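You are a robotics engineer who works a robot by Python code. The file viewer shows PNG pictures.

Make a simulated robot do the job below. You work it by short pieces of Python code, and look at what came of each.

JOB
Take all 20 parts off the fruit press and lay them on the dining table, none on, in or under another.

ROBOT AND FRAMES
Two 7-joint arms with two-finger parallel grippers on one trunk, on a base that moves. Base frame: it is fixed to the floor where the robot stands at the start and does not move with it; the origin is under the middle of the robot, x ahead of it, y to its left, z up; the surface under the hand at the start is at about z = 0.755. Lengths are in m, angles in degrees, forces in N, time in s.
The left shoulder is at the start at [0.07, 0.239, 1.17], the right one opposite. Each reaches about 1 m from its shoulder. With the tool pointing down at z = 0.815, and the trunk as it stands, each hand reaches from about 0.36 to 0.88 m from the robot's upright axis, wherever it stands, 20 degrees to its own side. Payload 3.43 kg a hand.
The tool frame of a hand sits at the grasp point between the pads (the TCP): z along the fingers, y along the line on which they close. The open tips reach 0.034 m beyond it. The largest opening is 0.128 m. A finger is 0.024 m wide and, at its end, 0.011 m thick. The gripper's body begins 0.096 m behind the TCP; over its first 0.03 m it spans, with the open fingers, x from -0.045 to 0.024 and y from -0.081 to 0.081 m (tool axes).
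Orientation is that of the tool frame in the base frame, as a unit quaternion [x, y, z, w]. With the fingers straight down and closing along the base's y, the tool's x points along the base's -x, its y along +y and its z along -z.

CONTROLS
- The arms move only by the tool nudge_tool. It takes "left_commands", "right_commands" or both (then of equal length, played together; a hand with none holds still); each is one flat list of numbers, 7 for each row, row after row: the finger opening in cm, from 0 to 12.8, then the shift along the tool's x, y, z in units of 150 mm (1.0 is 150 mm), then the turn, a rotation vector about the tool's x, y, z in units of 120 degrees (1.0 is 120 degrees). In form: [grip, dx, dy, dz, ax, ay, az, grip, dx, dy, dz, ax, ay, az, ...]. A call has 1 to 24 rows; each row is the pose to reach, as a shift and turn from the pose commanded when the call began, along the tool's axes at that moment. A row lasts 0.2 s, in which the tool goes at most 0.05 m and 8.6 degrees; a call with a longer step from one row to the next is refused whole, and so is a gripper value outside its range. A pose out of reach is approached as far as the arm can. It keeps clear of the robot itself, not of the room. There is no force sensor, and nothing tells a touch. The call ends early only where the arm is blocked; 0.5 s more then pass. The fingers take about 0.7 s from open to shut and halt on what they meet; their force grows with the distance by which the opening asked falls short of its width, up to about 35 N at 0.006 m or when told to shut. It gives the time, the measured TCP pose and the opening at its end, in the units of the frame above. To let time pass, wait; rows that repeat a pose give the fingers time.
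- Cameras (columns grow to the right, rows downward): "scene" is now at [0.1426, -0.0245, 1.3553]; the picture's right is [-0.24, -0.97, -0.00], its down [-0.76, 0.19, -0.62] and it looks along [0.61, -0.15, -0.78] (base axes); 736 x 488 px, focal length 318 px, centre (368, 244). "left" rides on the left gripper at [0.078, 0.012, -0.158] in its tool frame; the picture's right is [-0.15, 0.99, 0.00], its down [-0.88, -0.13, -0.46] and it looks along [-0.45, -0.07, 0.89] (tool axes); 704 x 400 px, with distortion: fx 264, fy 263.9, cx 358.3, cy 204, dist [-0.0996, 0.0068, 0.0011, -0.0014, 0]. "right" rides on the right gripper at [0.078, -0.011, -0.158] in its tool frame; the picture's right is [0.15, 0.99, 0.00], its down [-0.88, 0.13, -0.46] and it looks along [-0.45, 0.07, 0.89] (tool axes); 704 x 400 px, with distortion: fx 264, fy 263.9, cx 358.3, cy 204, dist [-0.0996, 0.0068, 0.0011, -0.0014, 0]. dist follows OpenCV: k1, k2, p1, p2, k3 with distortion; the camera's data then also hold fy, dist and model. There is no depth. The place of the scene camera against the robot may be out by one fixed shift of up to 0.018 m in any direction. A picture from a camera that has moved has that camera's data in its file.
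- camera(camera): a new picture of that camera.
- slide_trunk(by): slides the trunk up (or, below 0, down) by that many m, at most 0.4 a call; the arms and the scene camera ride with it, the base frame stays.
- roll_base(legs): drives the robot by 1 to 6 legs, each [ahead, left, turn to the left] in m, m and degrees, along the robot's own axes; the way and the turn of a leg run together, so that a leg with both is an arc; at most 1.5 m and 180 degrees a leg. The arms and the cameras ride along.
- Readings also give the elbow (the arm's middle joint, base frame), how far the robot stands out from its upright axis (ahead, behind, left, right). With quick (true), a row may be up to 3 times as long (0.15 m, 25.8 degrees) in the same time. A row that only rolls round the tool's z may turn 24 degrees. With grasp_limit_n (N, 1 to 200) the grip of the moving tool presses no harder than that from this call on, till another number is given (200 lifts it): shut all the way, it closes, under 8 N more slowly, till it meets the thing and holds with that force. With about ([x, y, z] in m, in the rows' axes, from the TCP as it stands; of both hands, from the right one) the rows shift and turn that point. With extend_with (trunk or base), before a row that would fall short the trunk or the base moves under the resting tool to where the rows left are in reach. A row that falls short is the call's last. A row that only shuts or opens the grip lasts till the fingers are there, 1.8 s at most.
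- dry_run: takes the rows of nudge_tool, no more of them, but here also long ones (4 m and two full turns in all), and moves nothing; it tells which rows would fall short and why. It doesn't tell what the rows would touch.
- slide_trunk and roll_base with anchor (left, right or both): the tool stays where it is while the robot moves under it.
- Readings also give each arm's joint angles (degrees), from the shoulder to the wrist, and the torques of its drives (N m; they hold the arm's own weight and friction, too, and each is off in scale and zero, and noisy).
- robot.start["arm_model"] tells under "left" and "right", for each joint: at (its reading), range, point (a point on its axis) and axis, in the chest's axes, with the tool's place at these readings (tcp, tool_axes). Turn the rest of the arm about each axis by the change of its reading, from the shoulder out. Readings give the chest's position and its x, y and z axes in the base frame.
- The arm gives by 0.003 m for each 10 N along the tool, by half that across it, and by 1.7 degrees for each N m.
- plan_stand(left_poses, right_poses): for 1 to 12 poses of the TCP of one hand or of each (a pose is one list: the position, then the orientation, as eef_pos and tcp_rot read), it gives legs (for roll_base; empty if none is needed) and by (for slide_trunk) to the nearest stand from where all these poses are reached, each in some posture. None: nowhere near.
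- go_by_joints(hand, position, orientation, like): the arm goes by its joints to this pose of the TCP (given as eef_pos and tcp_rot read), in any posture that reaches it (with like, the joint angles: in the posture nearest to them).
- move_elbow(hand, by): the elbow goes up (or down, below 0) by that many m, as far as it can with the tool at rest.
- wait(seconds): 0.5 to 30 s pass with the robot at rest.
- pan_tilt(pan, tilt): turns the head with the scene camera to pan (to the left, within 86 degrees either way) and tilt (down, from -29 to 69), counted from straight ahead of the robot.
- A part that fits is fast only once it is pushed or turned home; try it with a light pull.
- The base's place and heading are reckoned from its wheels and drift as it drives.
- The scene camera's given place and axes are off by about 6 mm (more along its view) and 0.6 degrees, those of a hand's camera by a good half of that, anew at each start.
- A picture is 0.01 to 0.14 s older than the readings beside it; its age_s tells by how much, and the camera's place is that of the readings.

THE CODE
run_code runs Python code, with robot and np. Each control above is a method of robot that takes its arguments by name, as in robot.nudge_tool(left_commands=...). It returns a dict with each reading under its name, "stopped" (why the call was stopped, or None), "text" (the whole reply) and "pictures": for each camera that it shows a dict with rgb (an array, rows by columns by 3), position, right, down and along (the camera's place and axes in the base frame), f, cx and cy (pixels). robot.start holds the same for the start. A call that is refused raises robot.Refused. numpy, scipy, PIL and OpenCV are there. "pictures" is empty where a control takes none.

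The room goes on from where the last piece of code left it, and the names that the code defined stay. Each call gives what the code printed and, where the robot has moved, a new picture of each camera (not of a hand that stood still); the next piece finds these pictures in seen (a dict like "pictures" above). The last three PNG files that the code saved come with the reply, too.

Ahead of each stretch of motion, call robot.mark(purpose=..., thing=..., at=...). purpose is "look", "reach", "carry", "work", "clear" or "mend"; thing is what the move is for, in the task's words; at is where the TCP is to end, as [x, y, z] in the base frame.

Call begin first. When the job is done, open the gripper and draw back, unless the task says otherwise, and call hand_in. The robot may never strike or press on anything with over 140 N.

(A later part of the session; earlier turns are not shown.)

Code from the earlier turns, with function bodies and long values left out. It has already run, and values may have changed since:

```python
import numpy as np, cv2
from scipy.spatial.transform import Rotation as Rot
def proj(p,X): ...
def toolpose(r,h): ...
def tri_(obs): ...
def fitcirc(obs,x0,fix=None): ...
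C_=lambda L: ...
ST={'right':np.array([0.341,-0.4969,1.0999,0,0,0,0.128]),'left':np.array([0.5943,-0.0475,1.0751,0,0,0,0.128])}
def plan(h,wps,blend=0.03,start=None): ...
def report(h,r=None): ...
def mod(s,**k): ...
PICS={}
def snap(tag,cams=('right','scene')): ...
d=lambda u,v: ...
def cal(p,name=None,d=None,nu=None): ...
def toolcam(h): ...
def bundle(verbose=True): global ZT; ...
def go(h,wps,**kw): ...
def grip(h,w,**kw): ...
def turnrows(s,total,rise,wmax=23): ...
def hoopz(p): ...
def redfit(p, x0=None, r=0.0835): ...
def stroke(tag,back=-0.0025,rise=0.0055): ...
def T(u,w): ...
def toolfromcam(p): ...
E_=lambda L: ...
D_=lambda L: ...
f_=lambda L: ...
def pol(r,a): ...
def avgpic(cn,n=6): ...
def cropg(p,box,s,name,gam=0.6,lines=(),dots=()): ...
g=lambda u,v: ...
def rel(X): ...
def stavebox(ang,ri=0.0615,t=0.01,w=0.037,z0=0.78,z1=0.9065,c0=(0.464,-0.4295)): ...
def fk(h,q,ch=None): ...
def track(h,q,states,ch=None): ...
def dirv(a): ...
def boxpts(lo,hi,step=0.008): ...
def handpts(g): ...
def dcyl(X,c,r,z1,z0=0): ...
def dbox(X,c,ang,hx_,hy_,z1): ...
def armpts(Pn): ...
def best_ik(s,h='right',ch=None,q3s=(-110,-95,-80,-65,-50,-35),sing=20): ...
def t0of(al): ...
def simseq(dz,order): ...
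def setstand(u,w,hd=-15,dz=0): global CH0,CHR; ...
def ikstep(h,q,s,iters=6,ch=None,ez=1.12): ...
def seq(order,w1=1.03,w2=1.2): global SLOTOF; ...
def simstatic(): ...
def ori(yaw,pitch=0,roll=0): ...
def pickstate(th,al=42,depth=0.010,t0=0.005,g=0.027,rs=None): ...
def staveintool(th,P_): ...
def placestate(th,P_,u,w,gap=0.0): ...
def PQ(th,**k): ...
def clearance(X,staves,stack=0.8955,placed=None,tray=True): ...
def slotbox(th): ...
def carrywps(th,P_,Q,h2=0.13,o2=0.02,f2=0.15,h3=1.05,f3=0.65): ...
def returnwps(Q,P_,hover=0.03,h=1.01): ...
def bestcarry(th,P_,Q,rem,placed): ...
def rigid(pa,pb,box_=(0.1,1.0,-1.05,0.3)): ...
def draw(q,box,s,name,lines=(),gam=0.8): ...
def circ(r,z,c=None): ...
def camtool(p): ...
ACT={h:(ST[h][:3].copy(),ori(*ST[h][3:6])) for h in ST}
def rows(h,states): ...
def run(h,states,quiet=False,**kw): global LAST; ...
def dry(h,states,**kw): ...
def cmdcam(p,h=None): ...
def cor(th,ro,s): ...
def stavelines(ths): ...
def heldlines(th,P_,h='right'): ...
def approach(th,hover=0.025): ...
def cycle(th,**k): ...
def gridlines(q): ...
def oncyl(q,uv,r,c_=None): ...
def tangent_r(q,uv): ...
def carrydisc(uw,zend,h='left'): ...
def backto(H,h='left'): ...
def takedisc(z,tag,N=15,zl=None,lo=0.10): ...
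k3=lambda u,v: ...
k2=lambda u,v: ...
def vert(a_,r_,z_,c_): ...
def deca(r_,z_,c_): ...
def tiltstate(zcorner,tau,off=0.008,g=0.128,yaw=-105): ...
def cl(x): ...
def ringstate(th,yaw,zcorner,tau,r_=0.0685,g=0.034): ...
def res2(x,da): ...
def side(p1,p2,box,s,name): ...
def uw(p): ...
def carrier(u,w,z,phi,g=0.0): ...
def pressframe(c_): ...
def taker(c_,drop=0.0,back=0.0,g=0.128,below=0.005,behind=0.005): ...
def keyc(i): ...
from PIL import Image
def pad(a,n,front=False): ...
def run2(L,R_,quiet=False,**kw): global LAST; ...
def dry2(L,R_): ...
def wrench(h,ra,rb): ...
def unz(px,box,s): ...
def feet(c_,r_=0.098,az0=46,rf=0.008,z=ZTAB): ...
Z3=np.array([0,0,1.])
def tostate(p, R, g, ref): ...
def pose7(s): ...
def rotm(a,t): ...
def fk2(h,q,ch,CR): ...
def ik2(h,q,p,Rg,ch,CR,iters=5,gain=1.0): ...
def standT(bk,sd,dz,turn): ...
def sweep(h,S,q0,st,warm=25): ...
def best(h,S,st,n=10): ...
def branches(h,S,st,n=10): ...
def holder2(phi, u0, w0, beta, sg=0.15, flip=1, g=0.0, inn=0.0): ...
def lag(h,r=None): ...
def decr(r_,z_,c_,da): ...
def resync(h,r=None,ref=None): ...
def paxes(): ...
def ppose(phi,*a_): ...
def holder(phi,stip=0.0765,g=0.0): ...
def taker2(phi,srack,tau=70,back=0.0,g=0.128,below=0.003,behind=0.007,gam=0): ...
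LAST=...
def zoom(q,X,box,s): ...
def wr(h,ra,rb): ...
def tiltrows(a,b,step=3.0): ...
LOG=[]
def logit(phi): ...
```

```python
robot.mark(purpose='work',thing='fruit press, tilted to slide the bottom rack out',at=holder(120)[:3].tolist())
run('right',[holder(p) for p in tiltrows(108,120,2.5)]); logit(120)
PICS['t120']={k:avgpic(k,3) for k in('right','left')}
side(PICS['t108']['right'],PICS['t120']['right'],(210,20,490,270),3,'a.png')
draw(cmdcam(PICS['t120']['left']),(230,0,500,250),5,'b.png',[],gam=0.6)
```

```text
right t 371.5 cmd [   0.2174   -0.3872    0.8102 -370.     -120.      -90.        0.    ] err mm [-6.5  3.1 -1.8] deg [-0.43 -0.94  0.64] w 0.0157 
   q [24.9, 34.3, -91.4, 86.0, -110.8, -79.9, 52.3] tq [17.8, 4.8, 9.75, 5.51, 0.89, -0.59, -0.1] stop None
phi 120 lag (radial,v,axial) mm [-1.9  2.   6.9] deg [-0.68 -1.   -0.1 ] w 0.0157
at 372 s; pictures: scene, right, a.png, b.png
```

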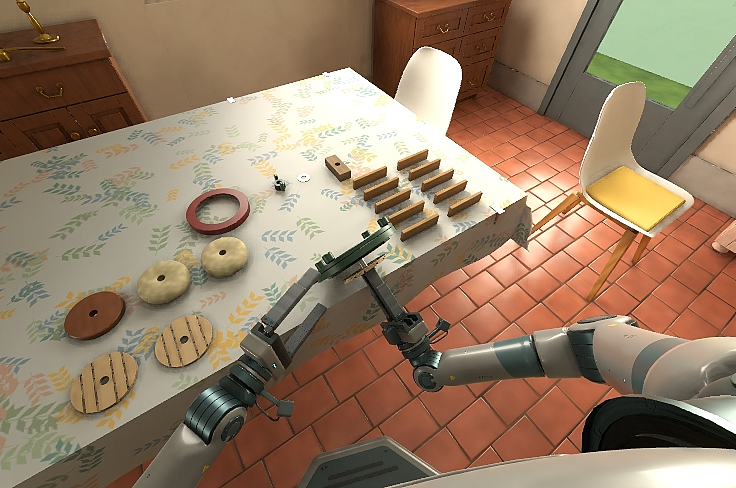

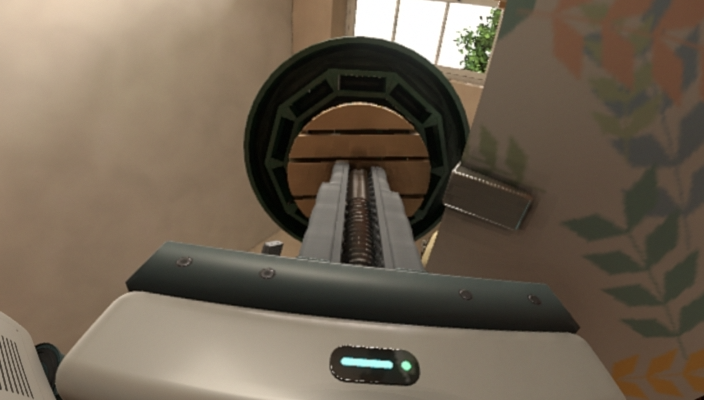

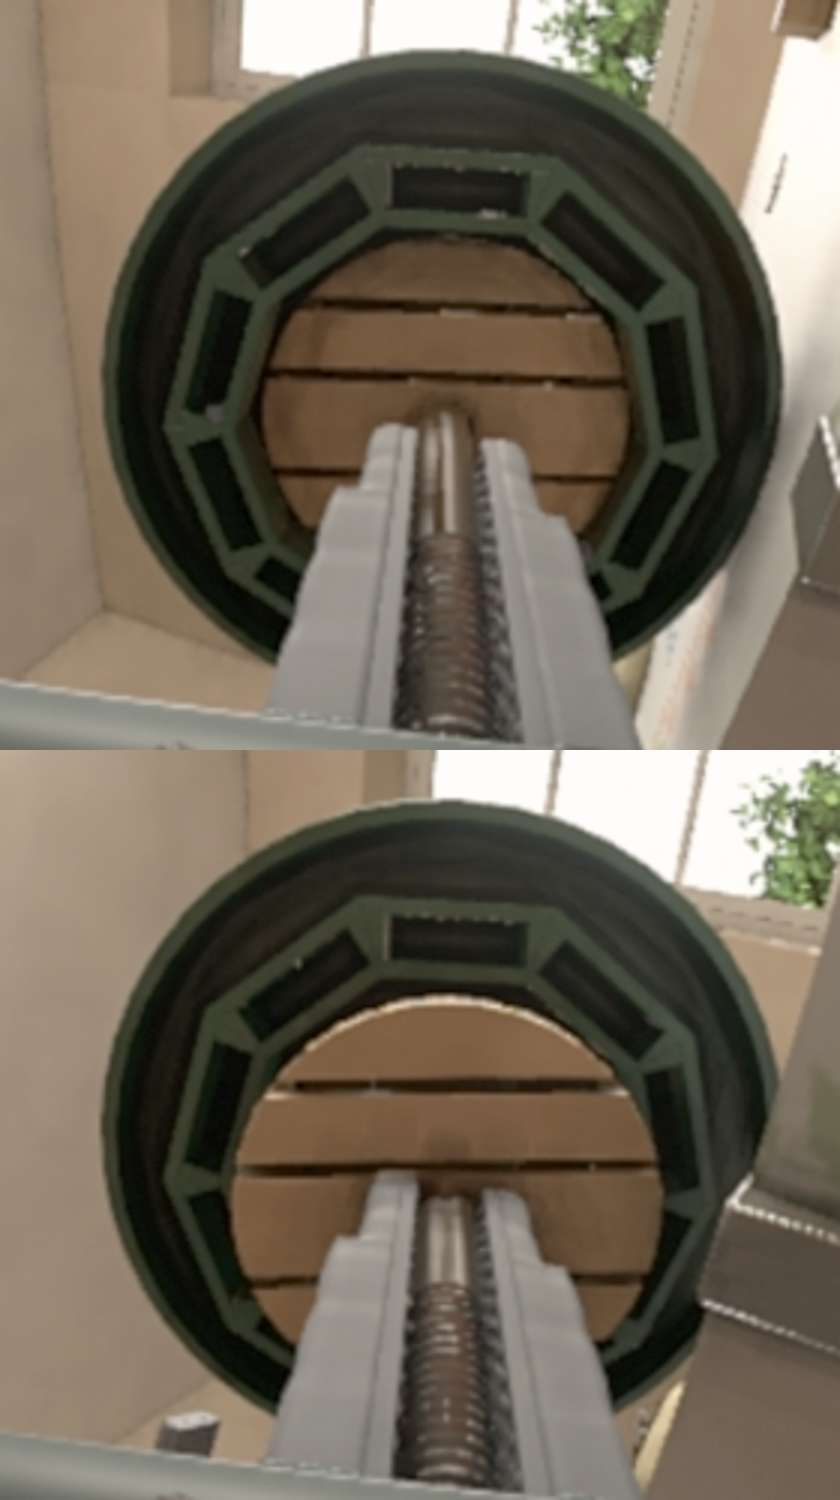

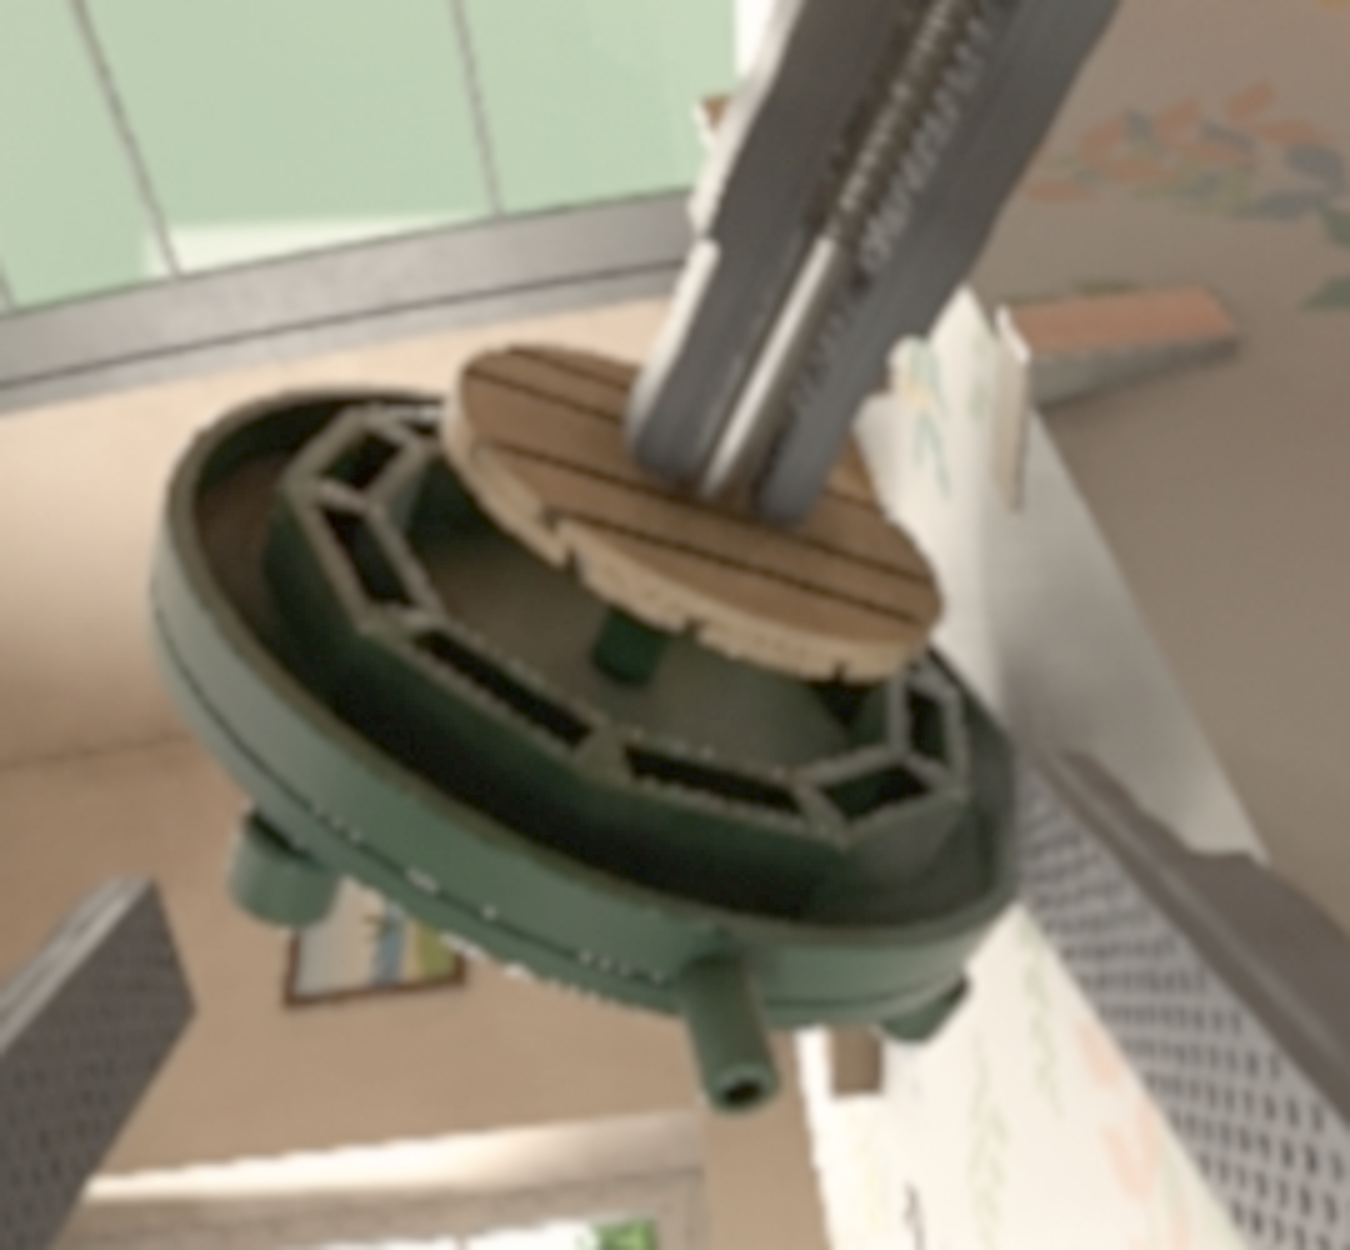

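```python
robot.mark(purpose='work',thing='fruit press, tilted to slide the bottom rack out',at=holder(89)[:3].tolist())
run('right',[holder(p) for p in tiltrows(120,89,3.0)]); logit(89)
PICS['t89']={k:avgpic(k,6) for k in('right','left')}
def handframe(r=None):
    t,R=toolpose(r or LAST,'right'); return t+0.034*R[:,2],-R[:,2]
def ring3(c,n,r,k=90):
    n=n/np.linalg.norm(n); a=np.cross(n,[0.3,0.9,0.1]); a/=np.linalg.norm(a); b=np.cross(n,a); t_=np.linspace(0,2*np.pi,k)
    return c+r*(np.cos(t_)[:,None]*a+np.sin(t_)[:,None]*b)
tip,ax=handframe(); print(tip,ax,uw(tip)); O,er,es=ppose(89); print(O+es*0.0765,es)
off=np.array([0,0,0.0035])
Ls=[ring3(tip+off,ax,0.0567),ring3(tip+off-0.008*ax,ax,0.0567),ring3(tip+off-0.0355*ax,ax,0.103)]
draw(cmdcam(PICS['t89']['left']),(260,60,470,250),6,'b.png',Ls,gam=0.6)
side(PICS['t120']['right'],PICS['t89']['right'],(210,20,490,270),3,'a.png')
```

```text
right t 374.6 cmd [   0.2608   -0.3949    0.8601 -370.      -89.      -90.        0.    ] err mm [-3.5  3.   0.1] deg [-0.28  0.29  0.83] w 0.0158 
   q [32.1, 44.8, -86.9, 118.1, -63.7, -53.5, 15.2] tq [14.24, 7.96, 9.04, 4.83, -0.35, -1.14, 0.11] stop None
phi 89 lag (radial,v,axial) mm [-0.   2.3  4. ] deg [-0.82  0.24  0.35] w 0.0158
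[ 0.2909 -0.3973  0.8595] [-0.987   0.1595  0.0216] [0.0501 0.748 ]
[ 0.2943 -0.4008  0.8595] [-0.9847  0.1736  0.0175]
at 375 s; pictures: scene, right, b.png, a.png
```

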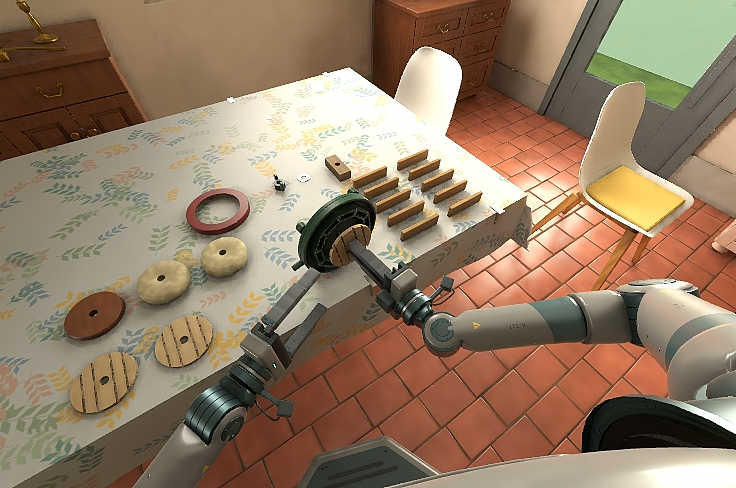

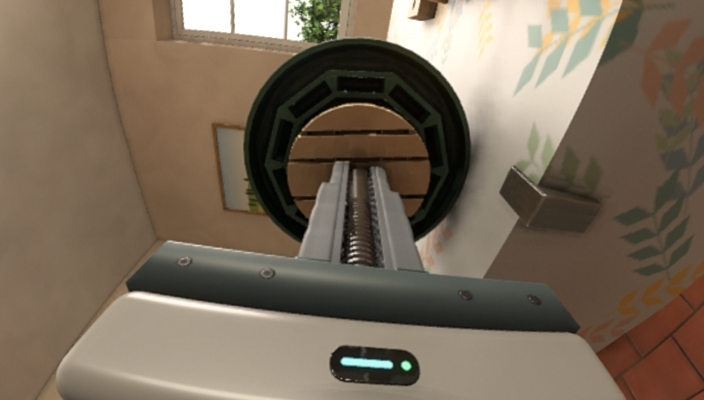

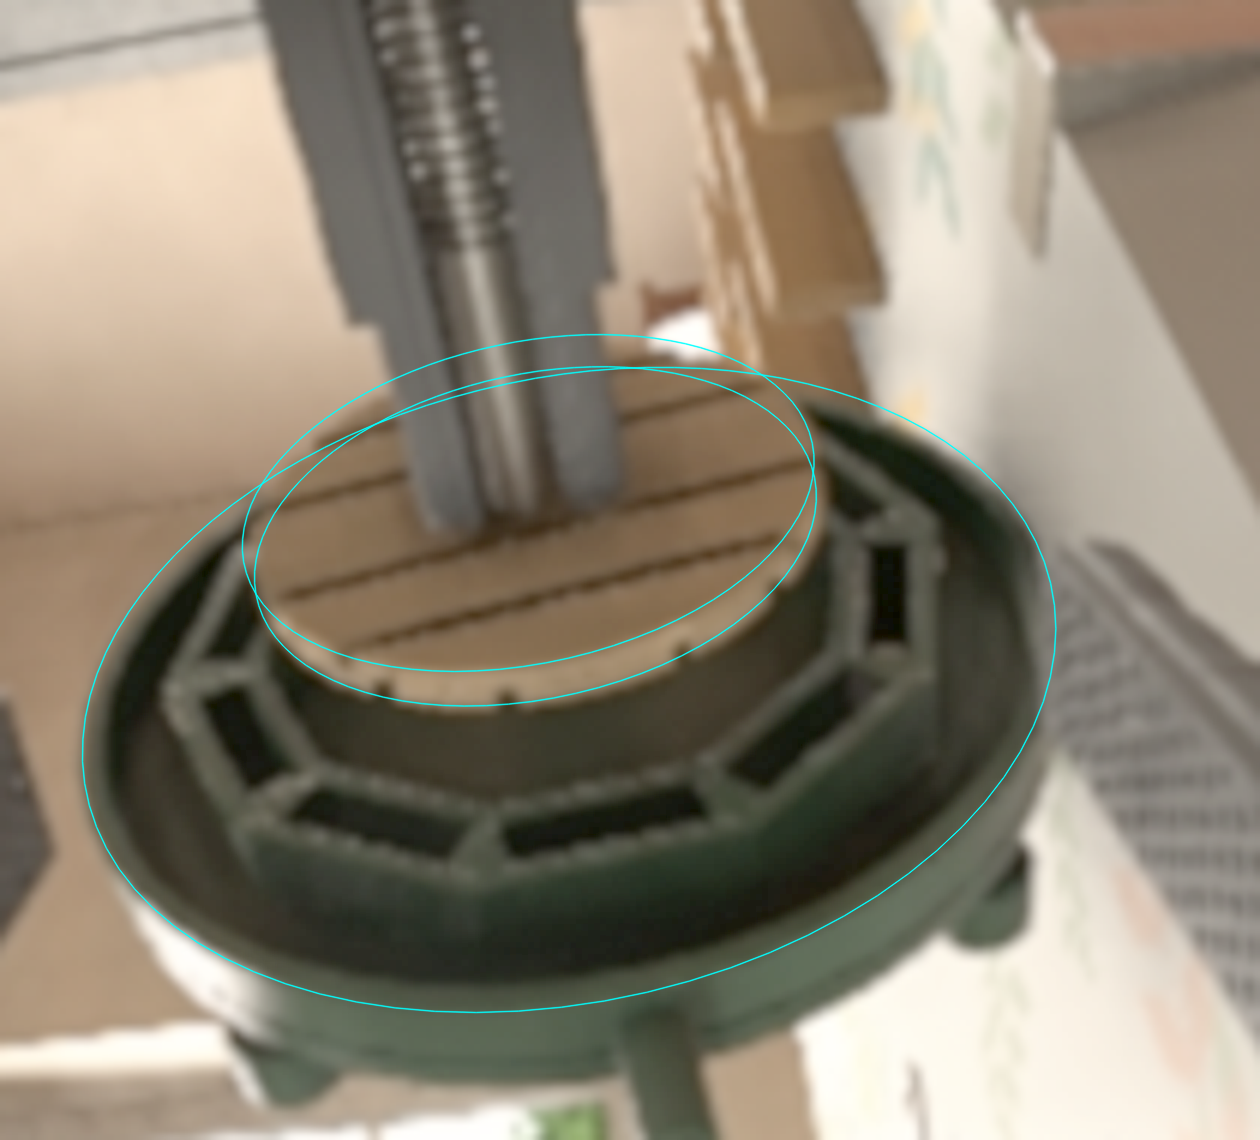

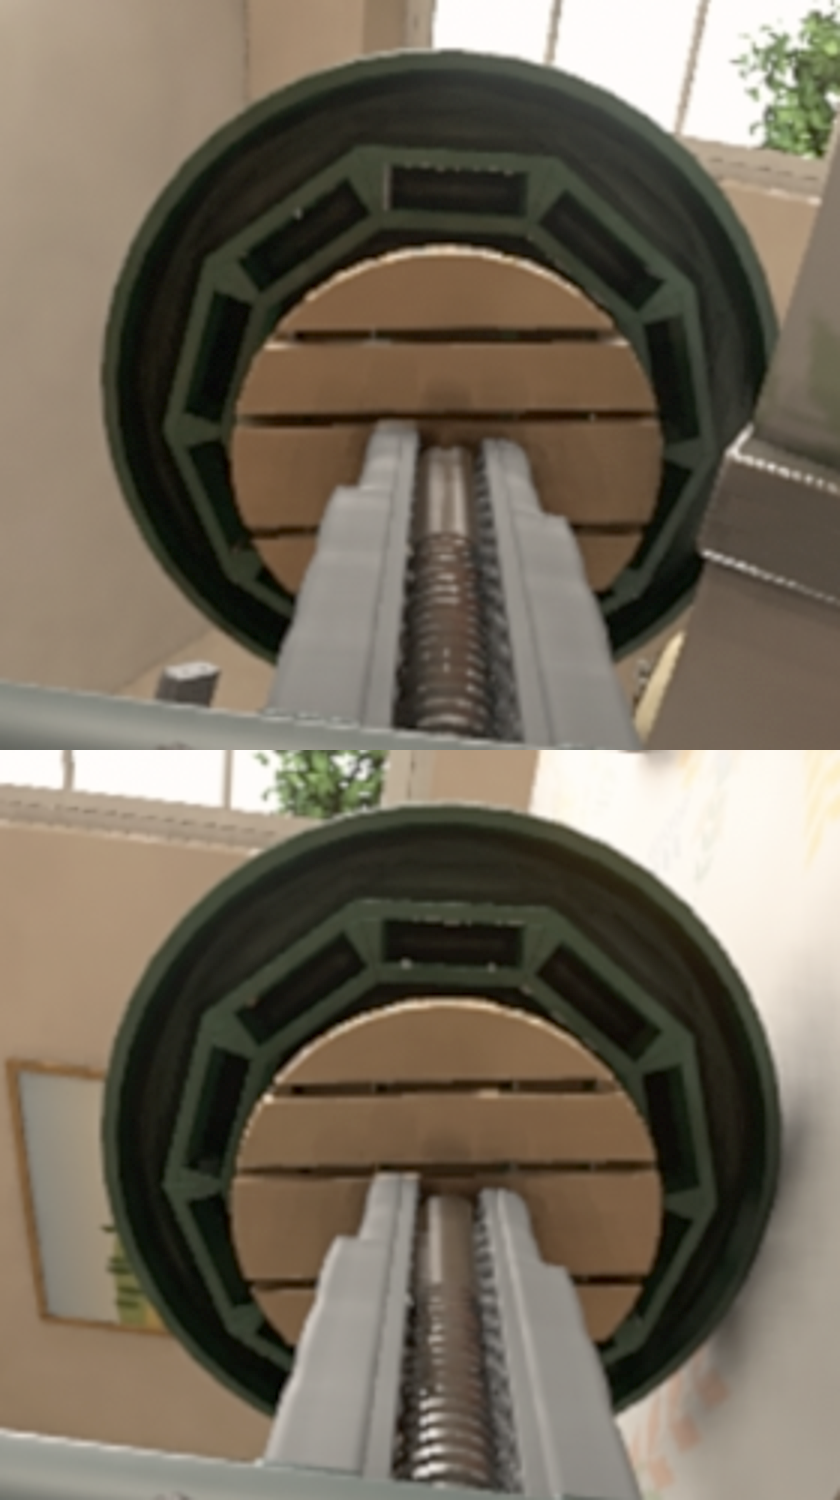

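```python
Up,Vp=paxes()
def takerF(tip,es,vv,tau=70,back=0.0,g=0.128,below=0.003,behind=0.011,shift=0.0):
    a=np.radians(tau); b_=vv-es*(vv@es); b_/=np.linalg.norm(b_)
    zt=-b_*np.sin(a)-es*np.cos(a); xt=-b_*np.cos(a)+es*np.sin(a)
    p=tip+es*(-0.008-below-shift)-b_*behind+0.012*xt-(0.034+back)*zt
    return tostate(p,Rot.from_matrix(np.c_[xt,np.cross(zt,xt),zt]),g,[0,0,0,-95,-80,-135])
RC=tip+np.array([0,0,0.0023])+0.002*Vp
TK=takerF(RC,ax,Vp); print(TK,uw(TK))
pa=plan('left',[(takerF(RC,ax,Vp,back=0.075),0.035),(takerF(RC,ax,Vp,back=0.006),0.02),(TK,0.008)])
S=list(pa[[2,4,6,-1]])+[takerF(ppose(p)[0]+0.0765*ppose(p)[2]+[0,0,0.003],ppose(p)[2],Vp) for p in range(80,-1,-10)]
S+=[mod(S[-1],dz=z) for z in (0.05,0.1,0.14)]
r=dry('left',S)
ch=np.array(LAST['chest position']); CR0=np.array(LAST['chest axes']).T
q=np.array(LAST['left_joint angles'])
for gain in (0.0,0.3):
  qq=q.copy(); print('gain',gain)
  for s in S:
    qq,ep,mg,Pn=ik2('left',qq,s[:3],ori(*s[3:6]).as_matrix(),ch,CR0,6,gain)
    print('  ',np.round(qq).astype(int),round(mg),'elbow',np.round(np.r_[uw(Pn[3]),Pn[3][2]],2),'wrist',np.round(np.r_[uw(Pn[5]),Pn[5][2]],2))
```

```text
[  0.2821  -0.3768   0.862  -79.1834 -89.56   -91.1571   0.128 ] [0.0363 0.7305]
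every row is in reach
gain 0.0
   [  -3   18  -37  116 -157   13  -99] 7 elbow [-0.27  0.16  0.82] wrist [-0.1   0.46  0.86]
   [   1   14  -38  111 -158   14  -99] 6 elbow [-0.25  0.2   0.82] wrist [-0.08  0.49  0.86]
   [   4   12  -39  108 -158   14  -99] 6 elbow [-0.24  0.23  0.82] wrist [-0.07  0.52  0.86]
   [   4   11  -39  107 -158   14  -99] 6 elbow [-0.24  0.23  0.82] wrist [-0.07  0.52  0.86]
   [   7   11  -37  108 -153   21  -94] 11 elbow [-0.22  0.24  0.82] wrist [-0.04  0.52  0.89]
   [   9   10  -34  108 -148   28  -89] 16 elbow [-0.2   0.25  0.82] wrist [-0.02  0.52  0.91]
   [  12   10  -31  107 -143   34  -83] 21 elbow [-0.19  0.26  0.83] wrist [0.01 0.51 0.92]
   [  14    9  -28  105 -138   39  -77] 26 elbow [-0.17  0.26  0.83] wrist [0.04 0.51 0.93]
   [  17    9  -26  102 -132   44  -72] 32 elbow [-0.15  0.27  0.84] wrist [0.07 0.51 0.94]
   [  20    9  -24   97 -126   48  -68] 32 elbow [-0.13  0.28  0.85] wrist [0.1  0.51 0.94]
   [  23    9  -22   92 -121   51  -64] 32 elbow [-0.11  0.29  0.86] wrist [0.13 0.5  0.94]
   [  26    8  -20   86 -115   55  -61] 31 elbow [-0.09  0.29  0.87] wrist [0.17 0.5  0.94]
   [  29    8  -19   79 -110   58  -58] 31 elbow [-0.08  0.3   0.88] wrist [0.2  0.5  0.93]
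   [  31    9  -19   85 -112   61  -50] 32 elbow [-0.06  0.3   0.89] wrist [0.2  0.5  0.98]
   [  33    9  -19   90 -114   64  -43] 32 elbow [-0.05  0.3   0.9 ] wrist [0.2  0.5  1.03]
   [  36   10  -19   93 -115   67  -38] 33 elbow [-0.03  0.3   0.91] wrist [0.2  0.5  1.07]
gain 0.3
   [  -3   18  -36  116 -153   13 -104] 11 elbow [-0.27  0.17  0.82] wrist [-0.1   0.46  0.86]
   [   0   13  -36  111 -151   15 -108] 13 elbow [-0.26  0.21  0.82] wrist [-0.08  0.49  0.86]
   [   3   10  -36  108 -149   16 -111] 15 elbow [-0.25  0.24  0.81] wrist [-0.07  0.52  0.86]
   [   2    9  -35  107 -147   16 -113] 17 elbow [-0.25  0.24  0.81] wrist [-0.07  0.52  0.86]
   [   4    7  -31  108 -143   24 -109] 21 elbow [-0.24  0.26  0.81] wrist [-0.04  0.52  0.89]
   [   6    4  -26  108 -140   33 -102] 24 elbow [-0.24  0.28  0.81] wrist [-0.02  0.52  0.91]
   [   8    3  -23  107 -138   40  -95] 26 elbow [-0.22  0.29  0.82] wrist [0.01 0.51 0.92]
   [  11    2  -20  105 -135   46  -88] 25 elbow [-0.2   0.3   0.82] wrist [0.04 0.51 0.93]
   [  14    2  -18  102 -132   51  -81] 25 elbow [-0.18  0.31  0.83] wrist [0.07 0.51 0.94]
   [  18    2  -16   97 -128   55  -74] 25 elbow [-0.16  0.32  0.84] wrist [0.1  0.51 0.94]
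   [  21    3  -14   92 -124   58  -69] 26 elbow [-0.13  0.32  0.85] wrist [0.13 0.5  0.94]
   [  24    3  -13   86 -119   61  -64] 26 elbow [-0.11  0.32  0.86] wrist [0.17 0.5  0.94]
   [  28    3  -12   79 -114   63  -61] 26 elbow [-0.09  0.33  0.87] wrist [0.2  0.5  0.93]
   [  29    5  -13   85 -116   66  -53] 28 elbow [-0.08  0.33  0.88] wrist [0.2  0.5  0.98]
   [  32    6  -14   90 -117   68  -45] 29 elbow [-0.06  0.32  0.89] wrist [0.2  0.5  1.03]
   [  35    6  -15   93 -118   70  -40] 29 elbow [-0.04  0.32  0.9 ] wrist [0.2  0.5  1.07]
at 375 s; pictures: scene
```

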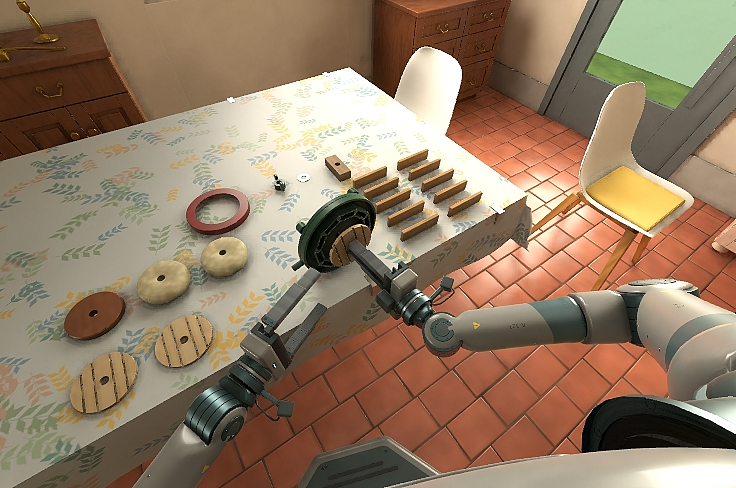

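```python
robot.mark(purpose='reach',thing='bottom rack',at=TK[:3].tolist())
run('left',pa); logit(89)
PICS['tk']={k:avgpic(k,6) for k in('right','left')}
Ls=[ring3(RC,ax,0.0567),ring3(RC-0.008*ax,ax,0.0567)]
draw(cmdcam(PICS['tk']['left']),(220,70,500,270),5,'b.png',Ls,gam=0.6)
draw(cmdcam(PICS['tk']['right']),(230,60,490,270),5,'a.png',[],gam=0.6)
```

```text
left t 377.0 cmd [  0.2821  -0.3768   0.862  -79.1834 -89.56   -91.1571   0.128 ] err mm [ 0.1 -0.1 -1.6] deg [-0.07 -0.15  0.14] w 0.1277 
   q [1.6, 8.7, -34.8, 107.6, -145.5, 15.7, -115.3] tq [9.55, 1.12, 1.71, 11.44, 0.29, -1.18, 0.05] stop None
phi 89 lag (radial,v,axial) mm [0.2 2.5 4. ] deg [-0.76  0.06  0.39] w 0.0158
at 377 s; pictures: scene, left, b.png, a.png
```

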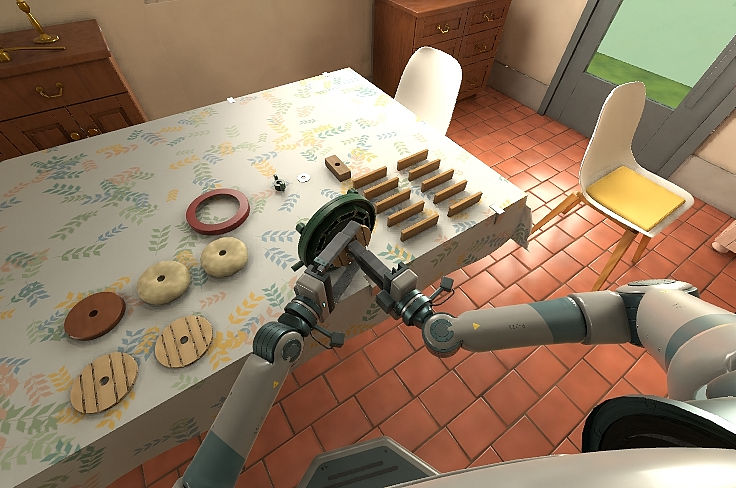

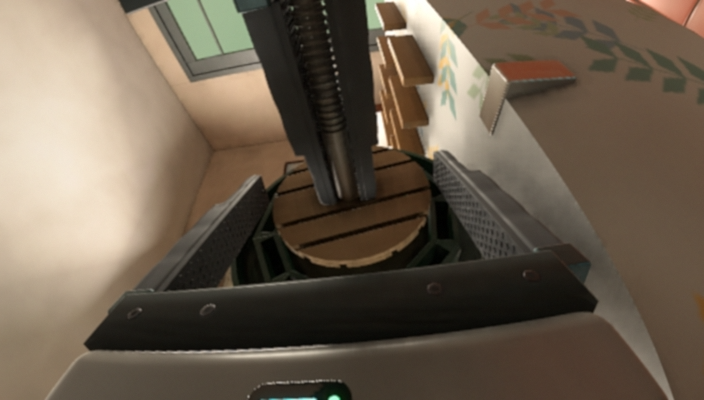

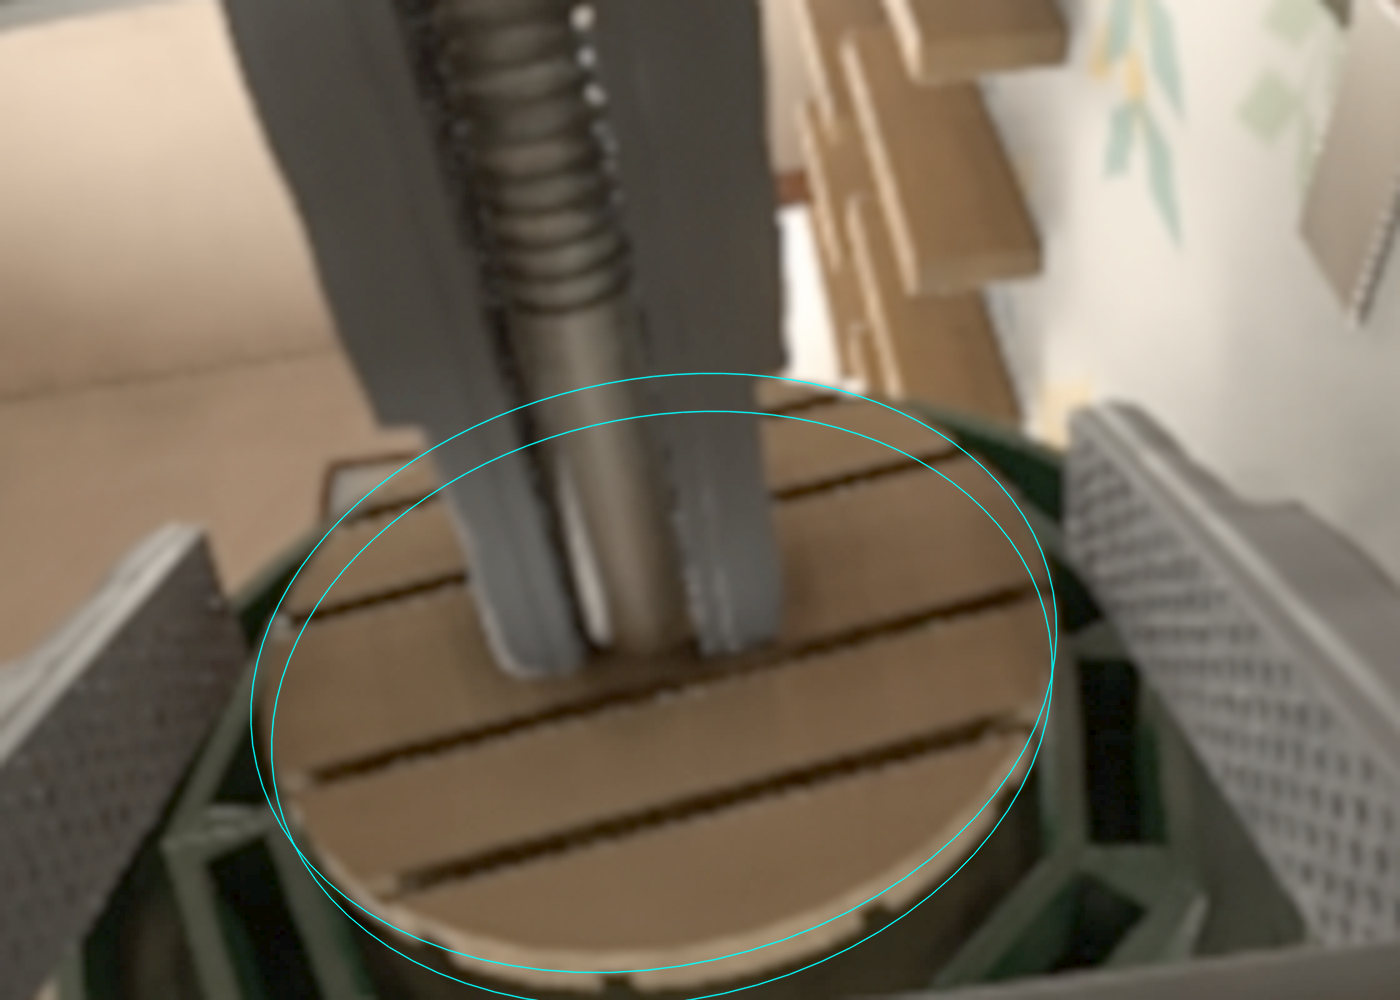

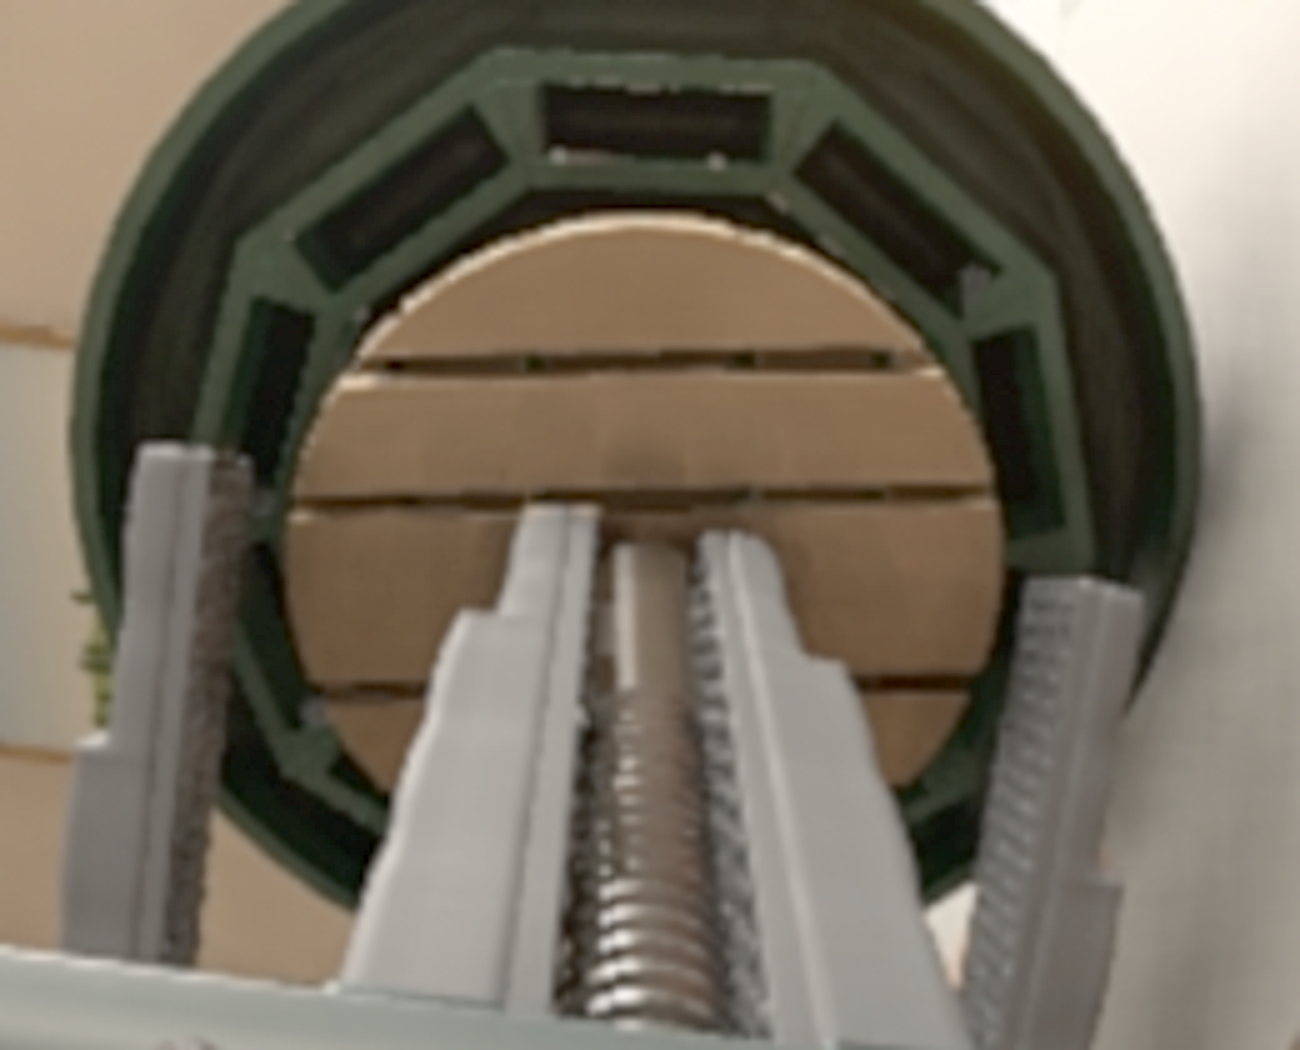

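```python
from scipy.optimize import least_squares
ql=cmdcam(PICS['tk']['left']); bx=(220,70,500,270)
pts=unz([[340,522],[290,600],[264,690],[275,790],[330,865],[420,915],[520,943],[620,950],[740,932],[850,890],[940,830],[1010,750],[1045,670],[1052,600],[1020,510],[960,445],[880,402],[800,384]],bx,5)
pT,RT=ACT['left']; RTm=RT.as_matrix()
def circfit(q,pts,c0,n0,r,fixn=False):
    a=np.cross(n0,Z3); a/=np.linalg.norm(a); b=np.cross(n0,a)
    def f(x):
        n=n0+(0 if fixn else x[3]*a+x[4]*b); uv=proj(q,ring3(c0+x[:3],n,r,720))
        return np.r_[[np.min(np.linalg.norm(uv-p,axis=1)) for p in pts],x[3:]*3]
    s=least_squares(f,np.zeros(5)+1e-4,x_scale=[1e-3]*3+[0.02]*2,diff_step=None,method='trf'); x=s.x
    n=n0+(0 if fixn else x[3]*a+x[4]*b); return c0+x[:3],n/np.linalg.norm(n),np.round(s.fun,1)
for fx in (True,False):
    c_,n_,res_=circfit(ql,pts,RC,ax,0.0567,fx); B=np.array([ppose(89)[1],Vp,ax])
    print('offset er,v,s mm',np.round(B@(c_-RC)*1000,1),'tilt',np.round(np.degrees(B@n_)[:2],1),'tool',np.round(RTm.T@(c_-pT)*1000,1),res_)
print('planned in tool',np.round(RTm.T@(RC-pT)*1000,1))
# left finger pads drawn into the right picture (left cmd -> right cmd by the offset used)
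qr=cmdcam(PICS['tk']['right']); tR,RR=toolpose(LAST,'right')
qr=cal(PICS['tk']['right'],'right'); tL,RL=toolpose(LAST,'left')
pads=[tL+np.array([[-.012,y,-0.02],[-.012,y,.034],[.012,y,.034],[.012,y,-0.02]])@RL.T for y in(-0.064,0.064)]
tip,ax=handframe()
draw(qr,(230,60,490,270),5,'a.png',pads+[ring3(tip,ax,0.0567)],gam=0.6)
pads=[pT+np.array([[-.012,y,-0.02],[-.012,y,.034],[.012,y,.034],[.012,y,-0.02]])@RTm.T for y in(-0.064,0.064)]
draw(ql,bx,5,'b.png',pads+[ring3(c_,n_,0.0567),ring3(c_-0.008*n_,n_,0.0567)],gam=0.6)
```

```text
offset er,v,s mm [ 0.3 -3.8 -2.2] tilt [-0.2 -0.8] tool [-6.2  0.2 24.2] [0.2 0.5 0.3 1.2 1.1 0.4 0.7 0.5 0.4 0.3 0.3 0.2 0.3 0.6 0.3 0.3 0.2 1.2 0.  0. ]
offset er,v,s mm [ 0.3 -3.  -1.4] tilt [-0.5 -2. ] tool [-5.8  0.3 23.2] [ 0.6  0.6  0.7  0.6  0.6  0.5  0.4  0.1  0.2  0.4  0.2  0.1  0.3  0.1  0.1  0.2  0.3  0.5 -0.1 -0. ]
planned in tool [-5.4 -0.  19.9]
at 377 s; pictures: a.png, b.png
```

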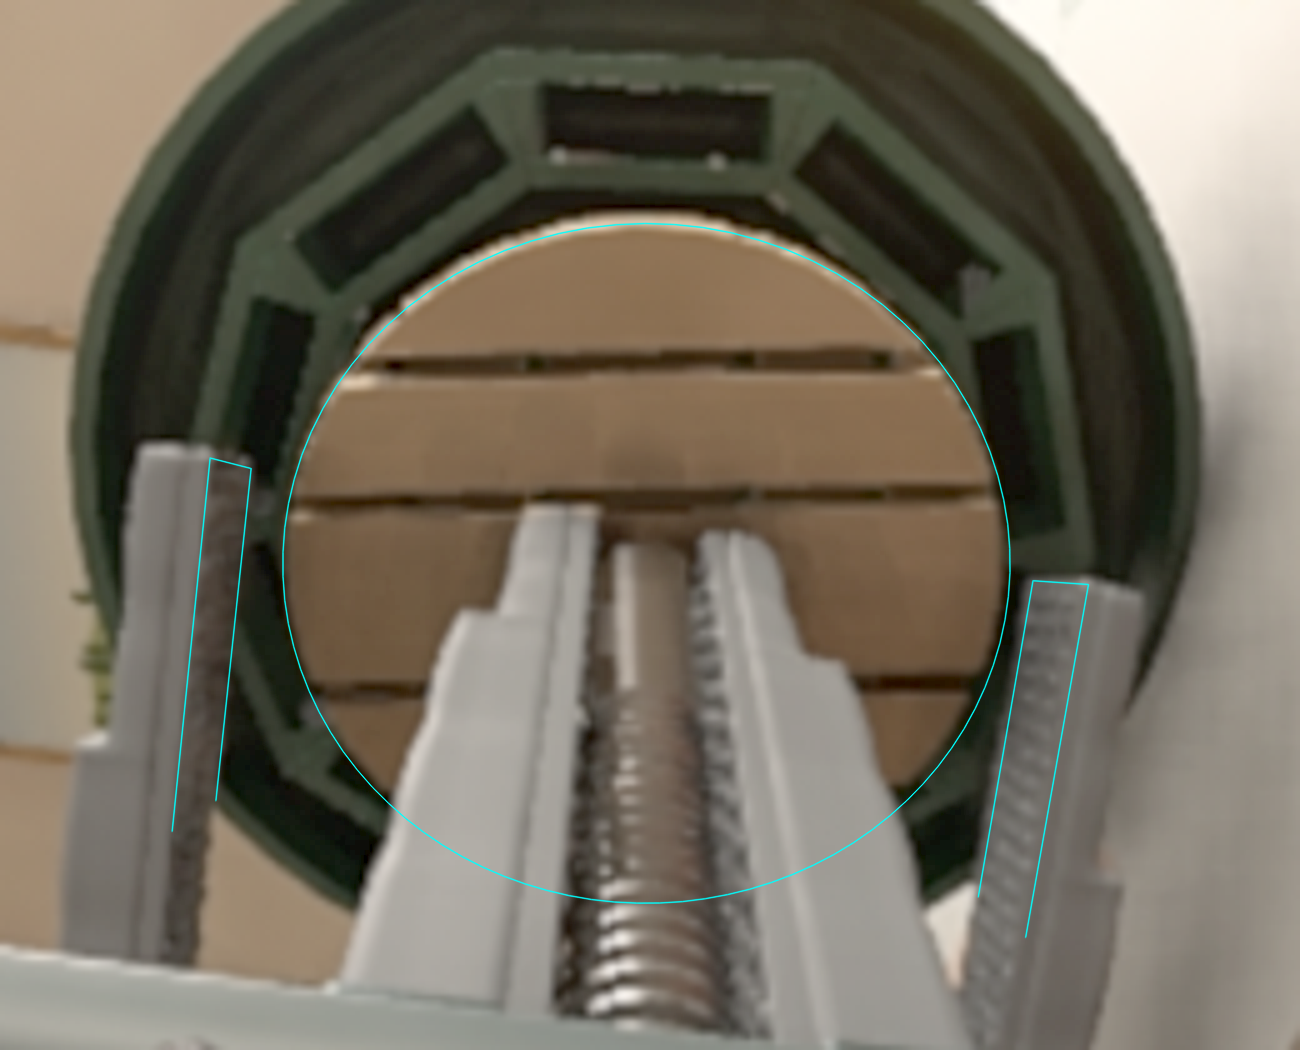

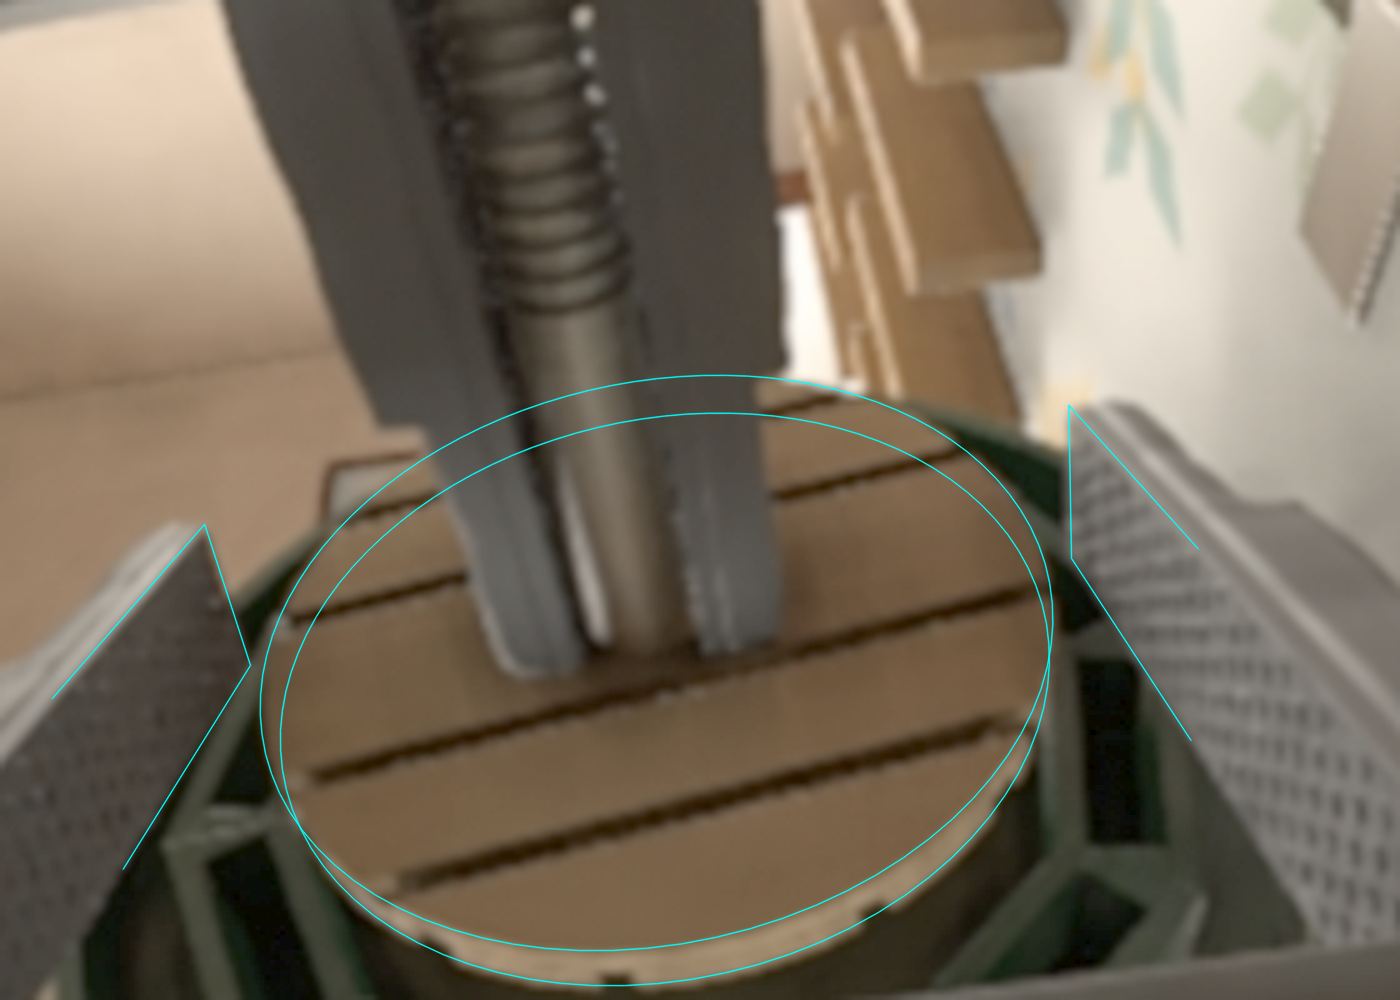

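```python
s=ST['left'].copy(); s[:3]+=-0.002*ax-0.001*Vp
robot.mark(purpose='reach',thing='bottom rack',at=s[:3].tolist())
run('left',[s],quiet=True)
grip('left',0.0,grasp_limit_n=20); logit(89)
assert 0.108<LAST['left_width']<0.117
s0=ST['left'].copy(); s1=s0.copy(); s1[:3]+=-0.0075*ax
robot.mark(purpose='carry',thing='bottom rack',at=s1[:3].tolist())
run('left',[s0+(s1-s0)*k for k in(0.3,0.7,1.0)]); logit(89)
PICS['tg']={k:avgpic(k,4) for k in('right','left')}
side(PICS['tk']['left'],PICS['tg']['left'],(220,90,500,290),4,'b.png')
side(PICS['tk']['right'],PICS['tg']['right'],(210,20,490,270),3,'a.png')
```

```text
left t 378.6 cmd [  0.2839  -0.3781   0.862  -79.1834 -89.56   -91.1571   0.    ] err mm [ 1.5  0.5 -3.3] deg [ 0.   -0.06  0.05] w 0.1117 
   q [2.0, 8.8, -34.8, 107.1, -145.1, 15.3, -115.2] tq [10.25, 1.29, 1.78, 10.03, 0.23, -1.09, -0.02] stop None
phi 89 lag (radial,v,axial) mm [0.2 2.5 4. ] deg [-0.76  0.18  0.28] w 0.0158
left t 379.5 cmd [  0.2913  -0.3793   0.8619 -79.1834 -89.56   -91.1571   0.    ] err mm [ 1.5  1.6 -3. ] deg [-0.17  0.01  0.13] w 0.1112 
   q [2.9, 9.5, -35.1, 106.5, -144.2, 14.8, -114.9] tq [10.4, 2.06, 2.04, 10.71, 0.12, -0.88, 0.04] stop None
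phi 89 lag (radial,v,axial) mm [0.2 2.5 4. ] deg [-0.82  0.11  0.45] w 0.0158
at 380 s; pictures: scene, left, b.png, a.png
```

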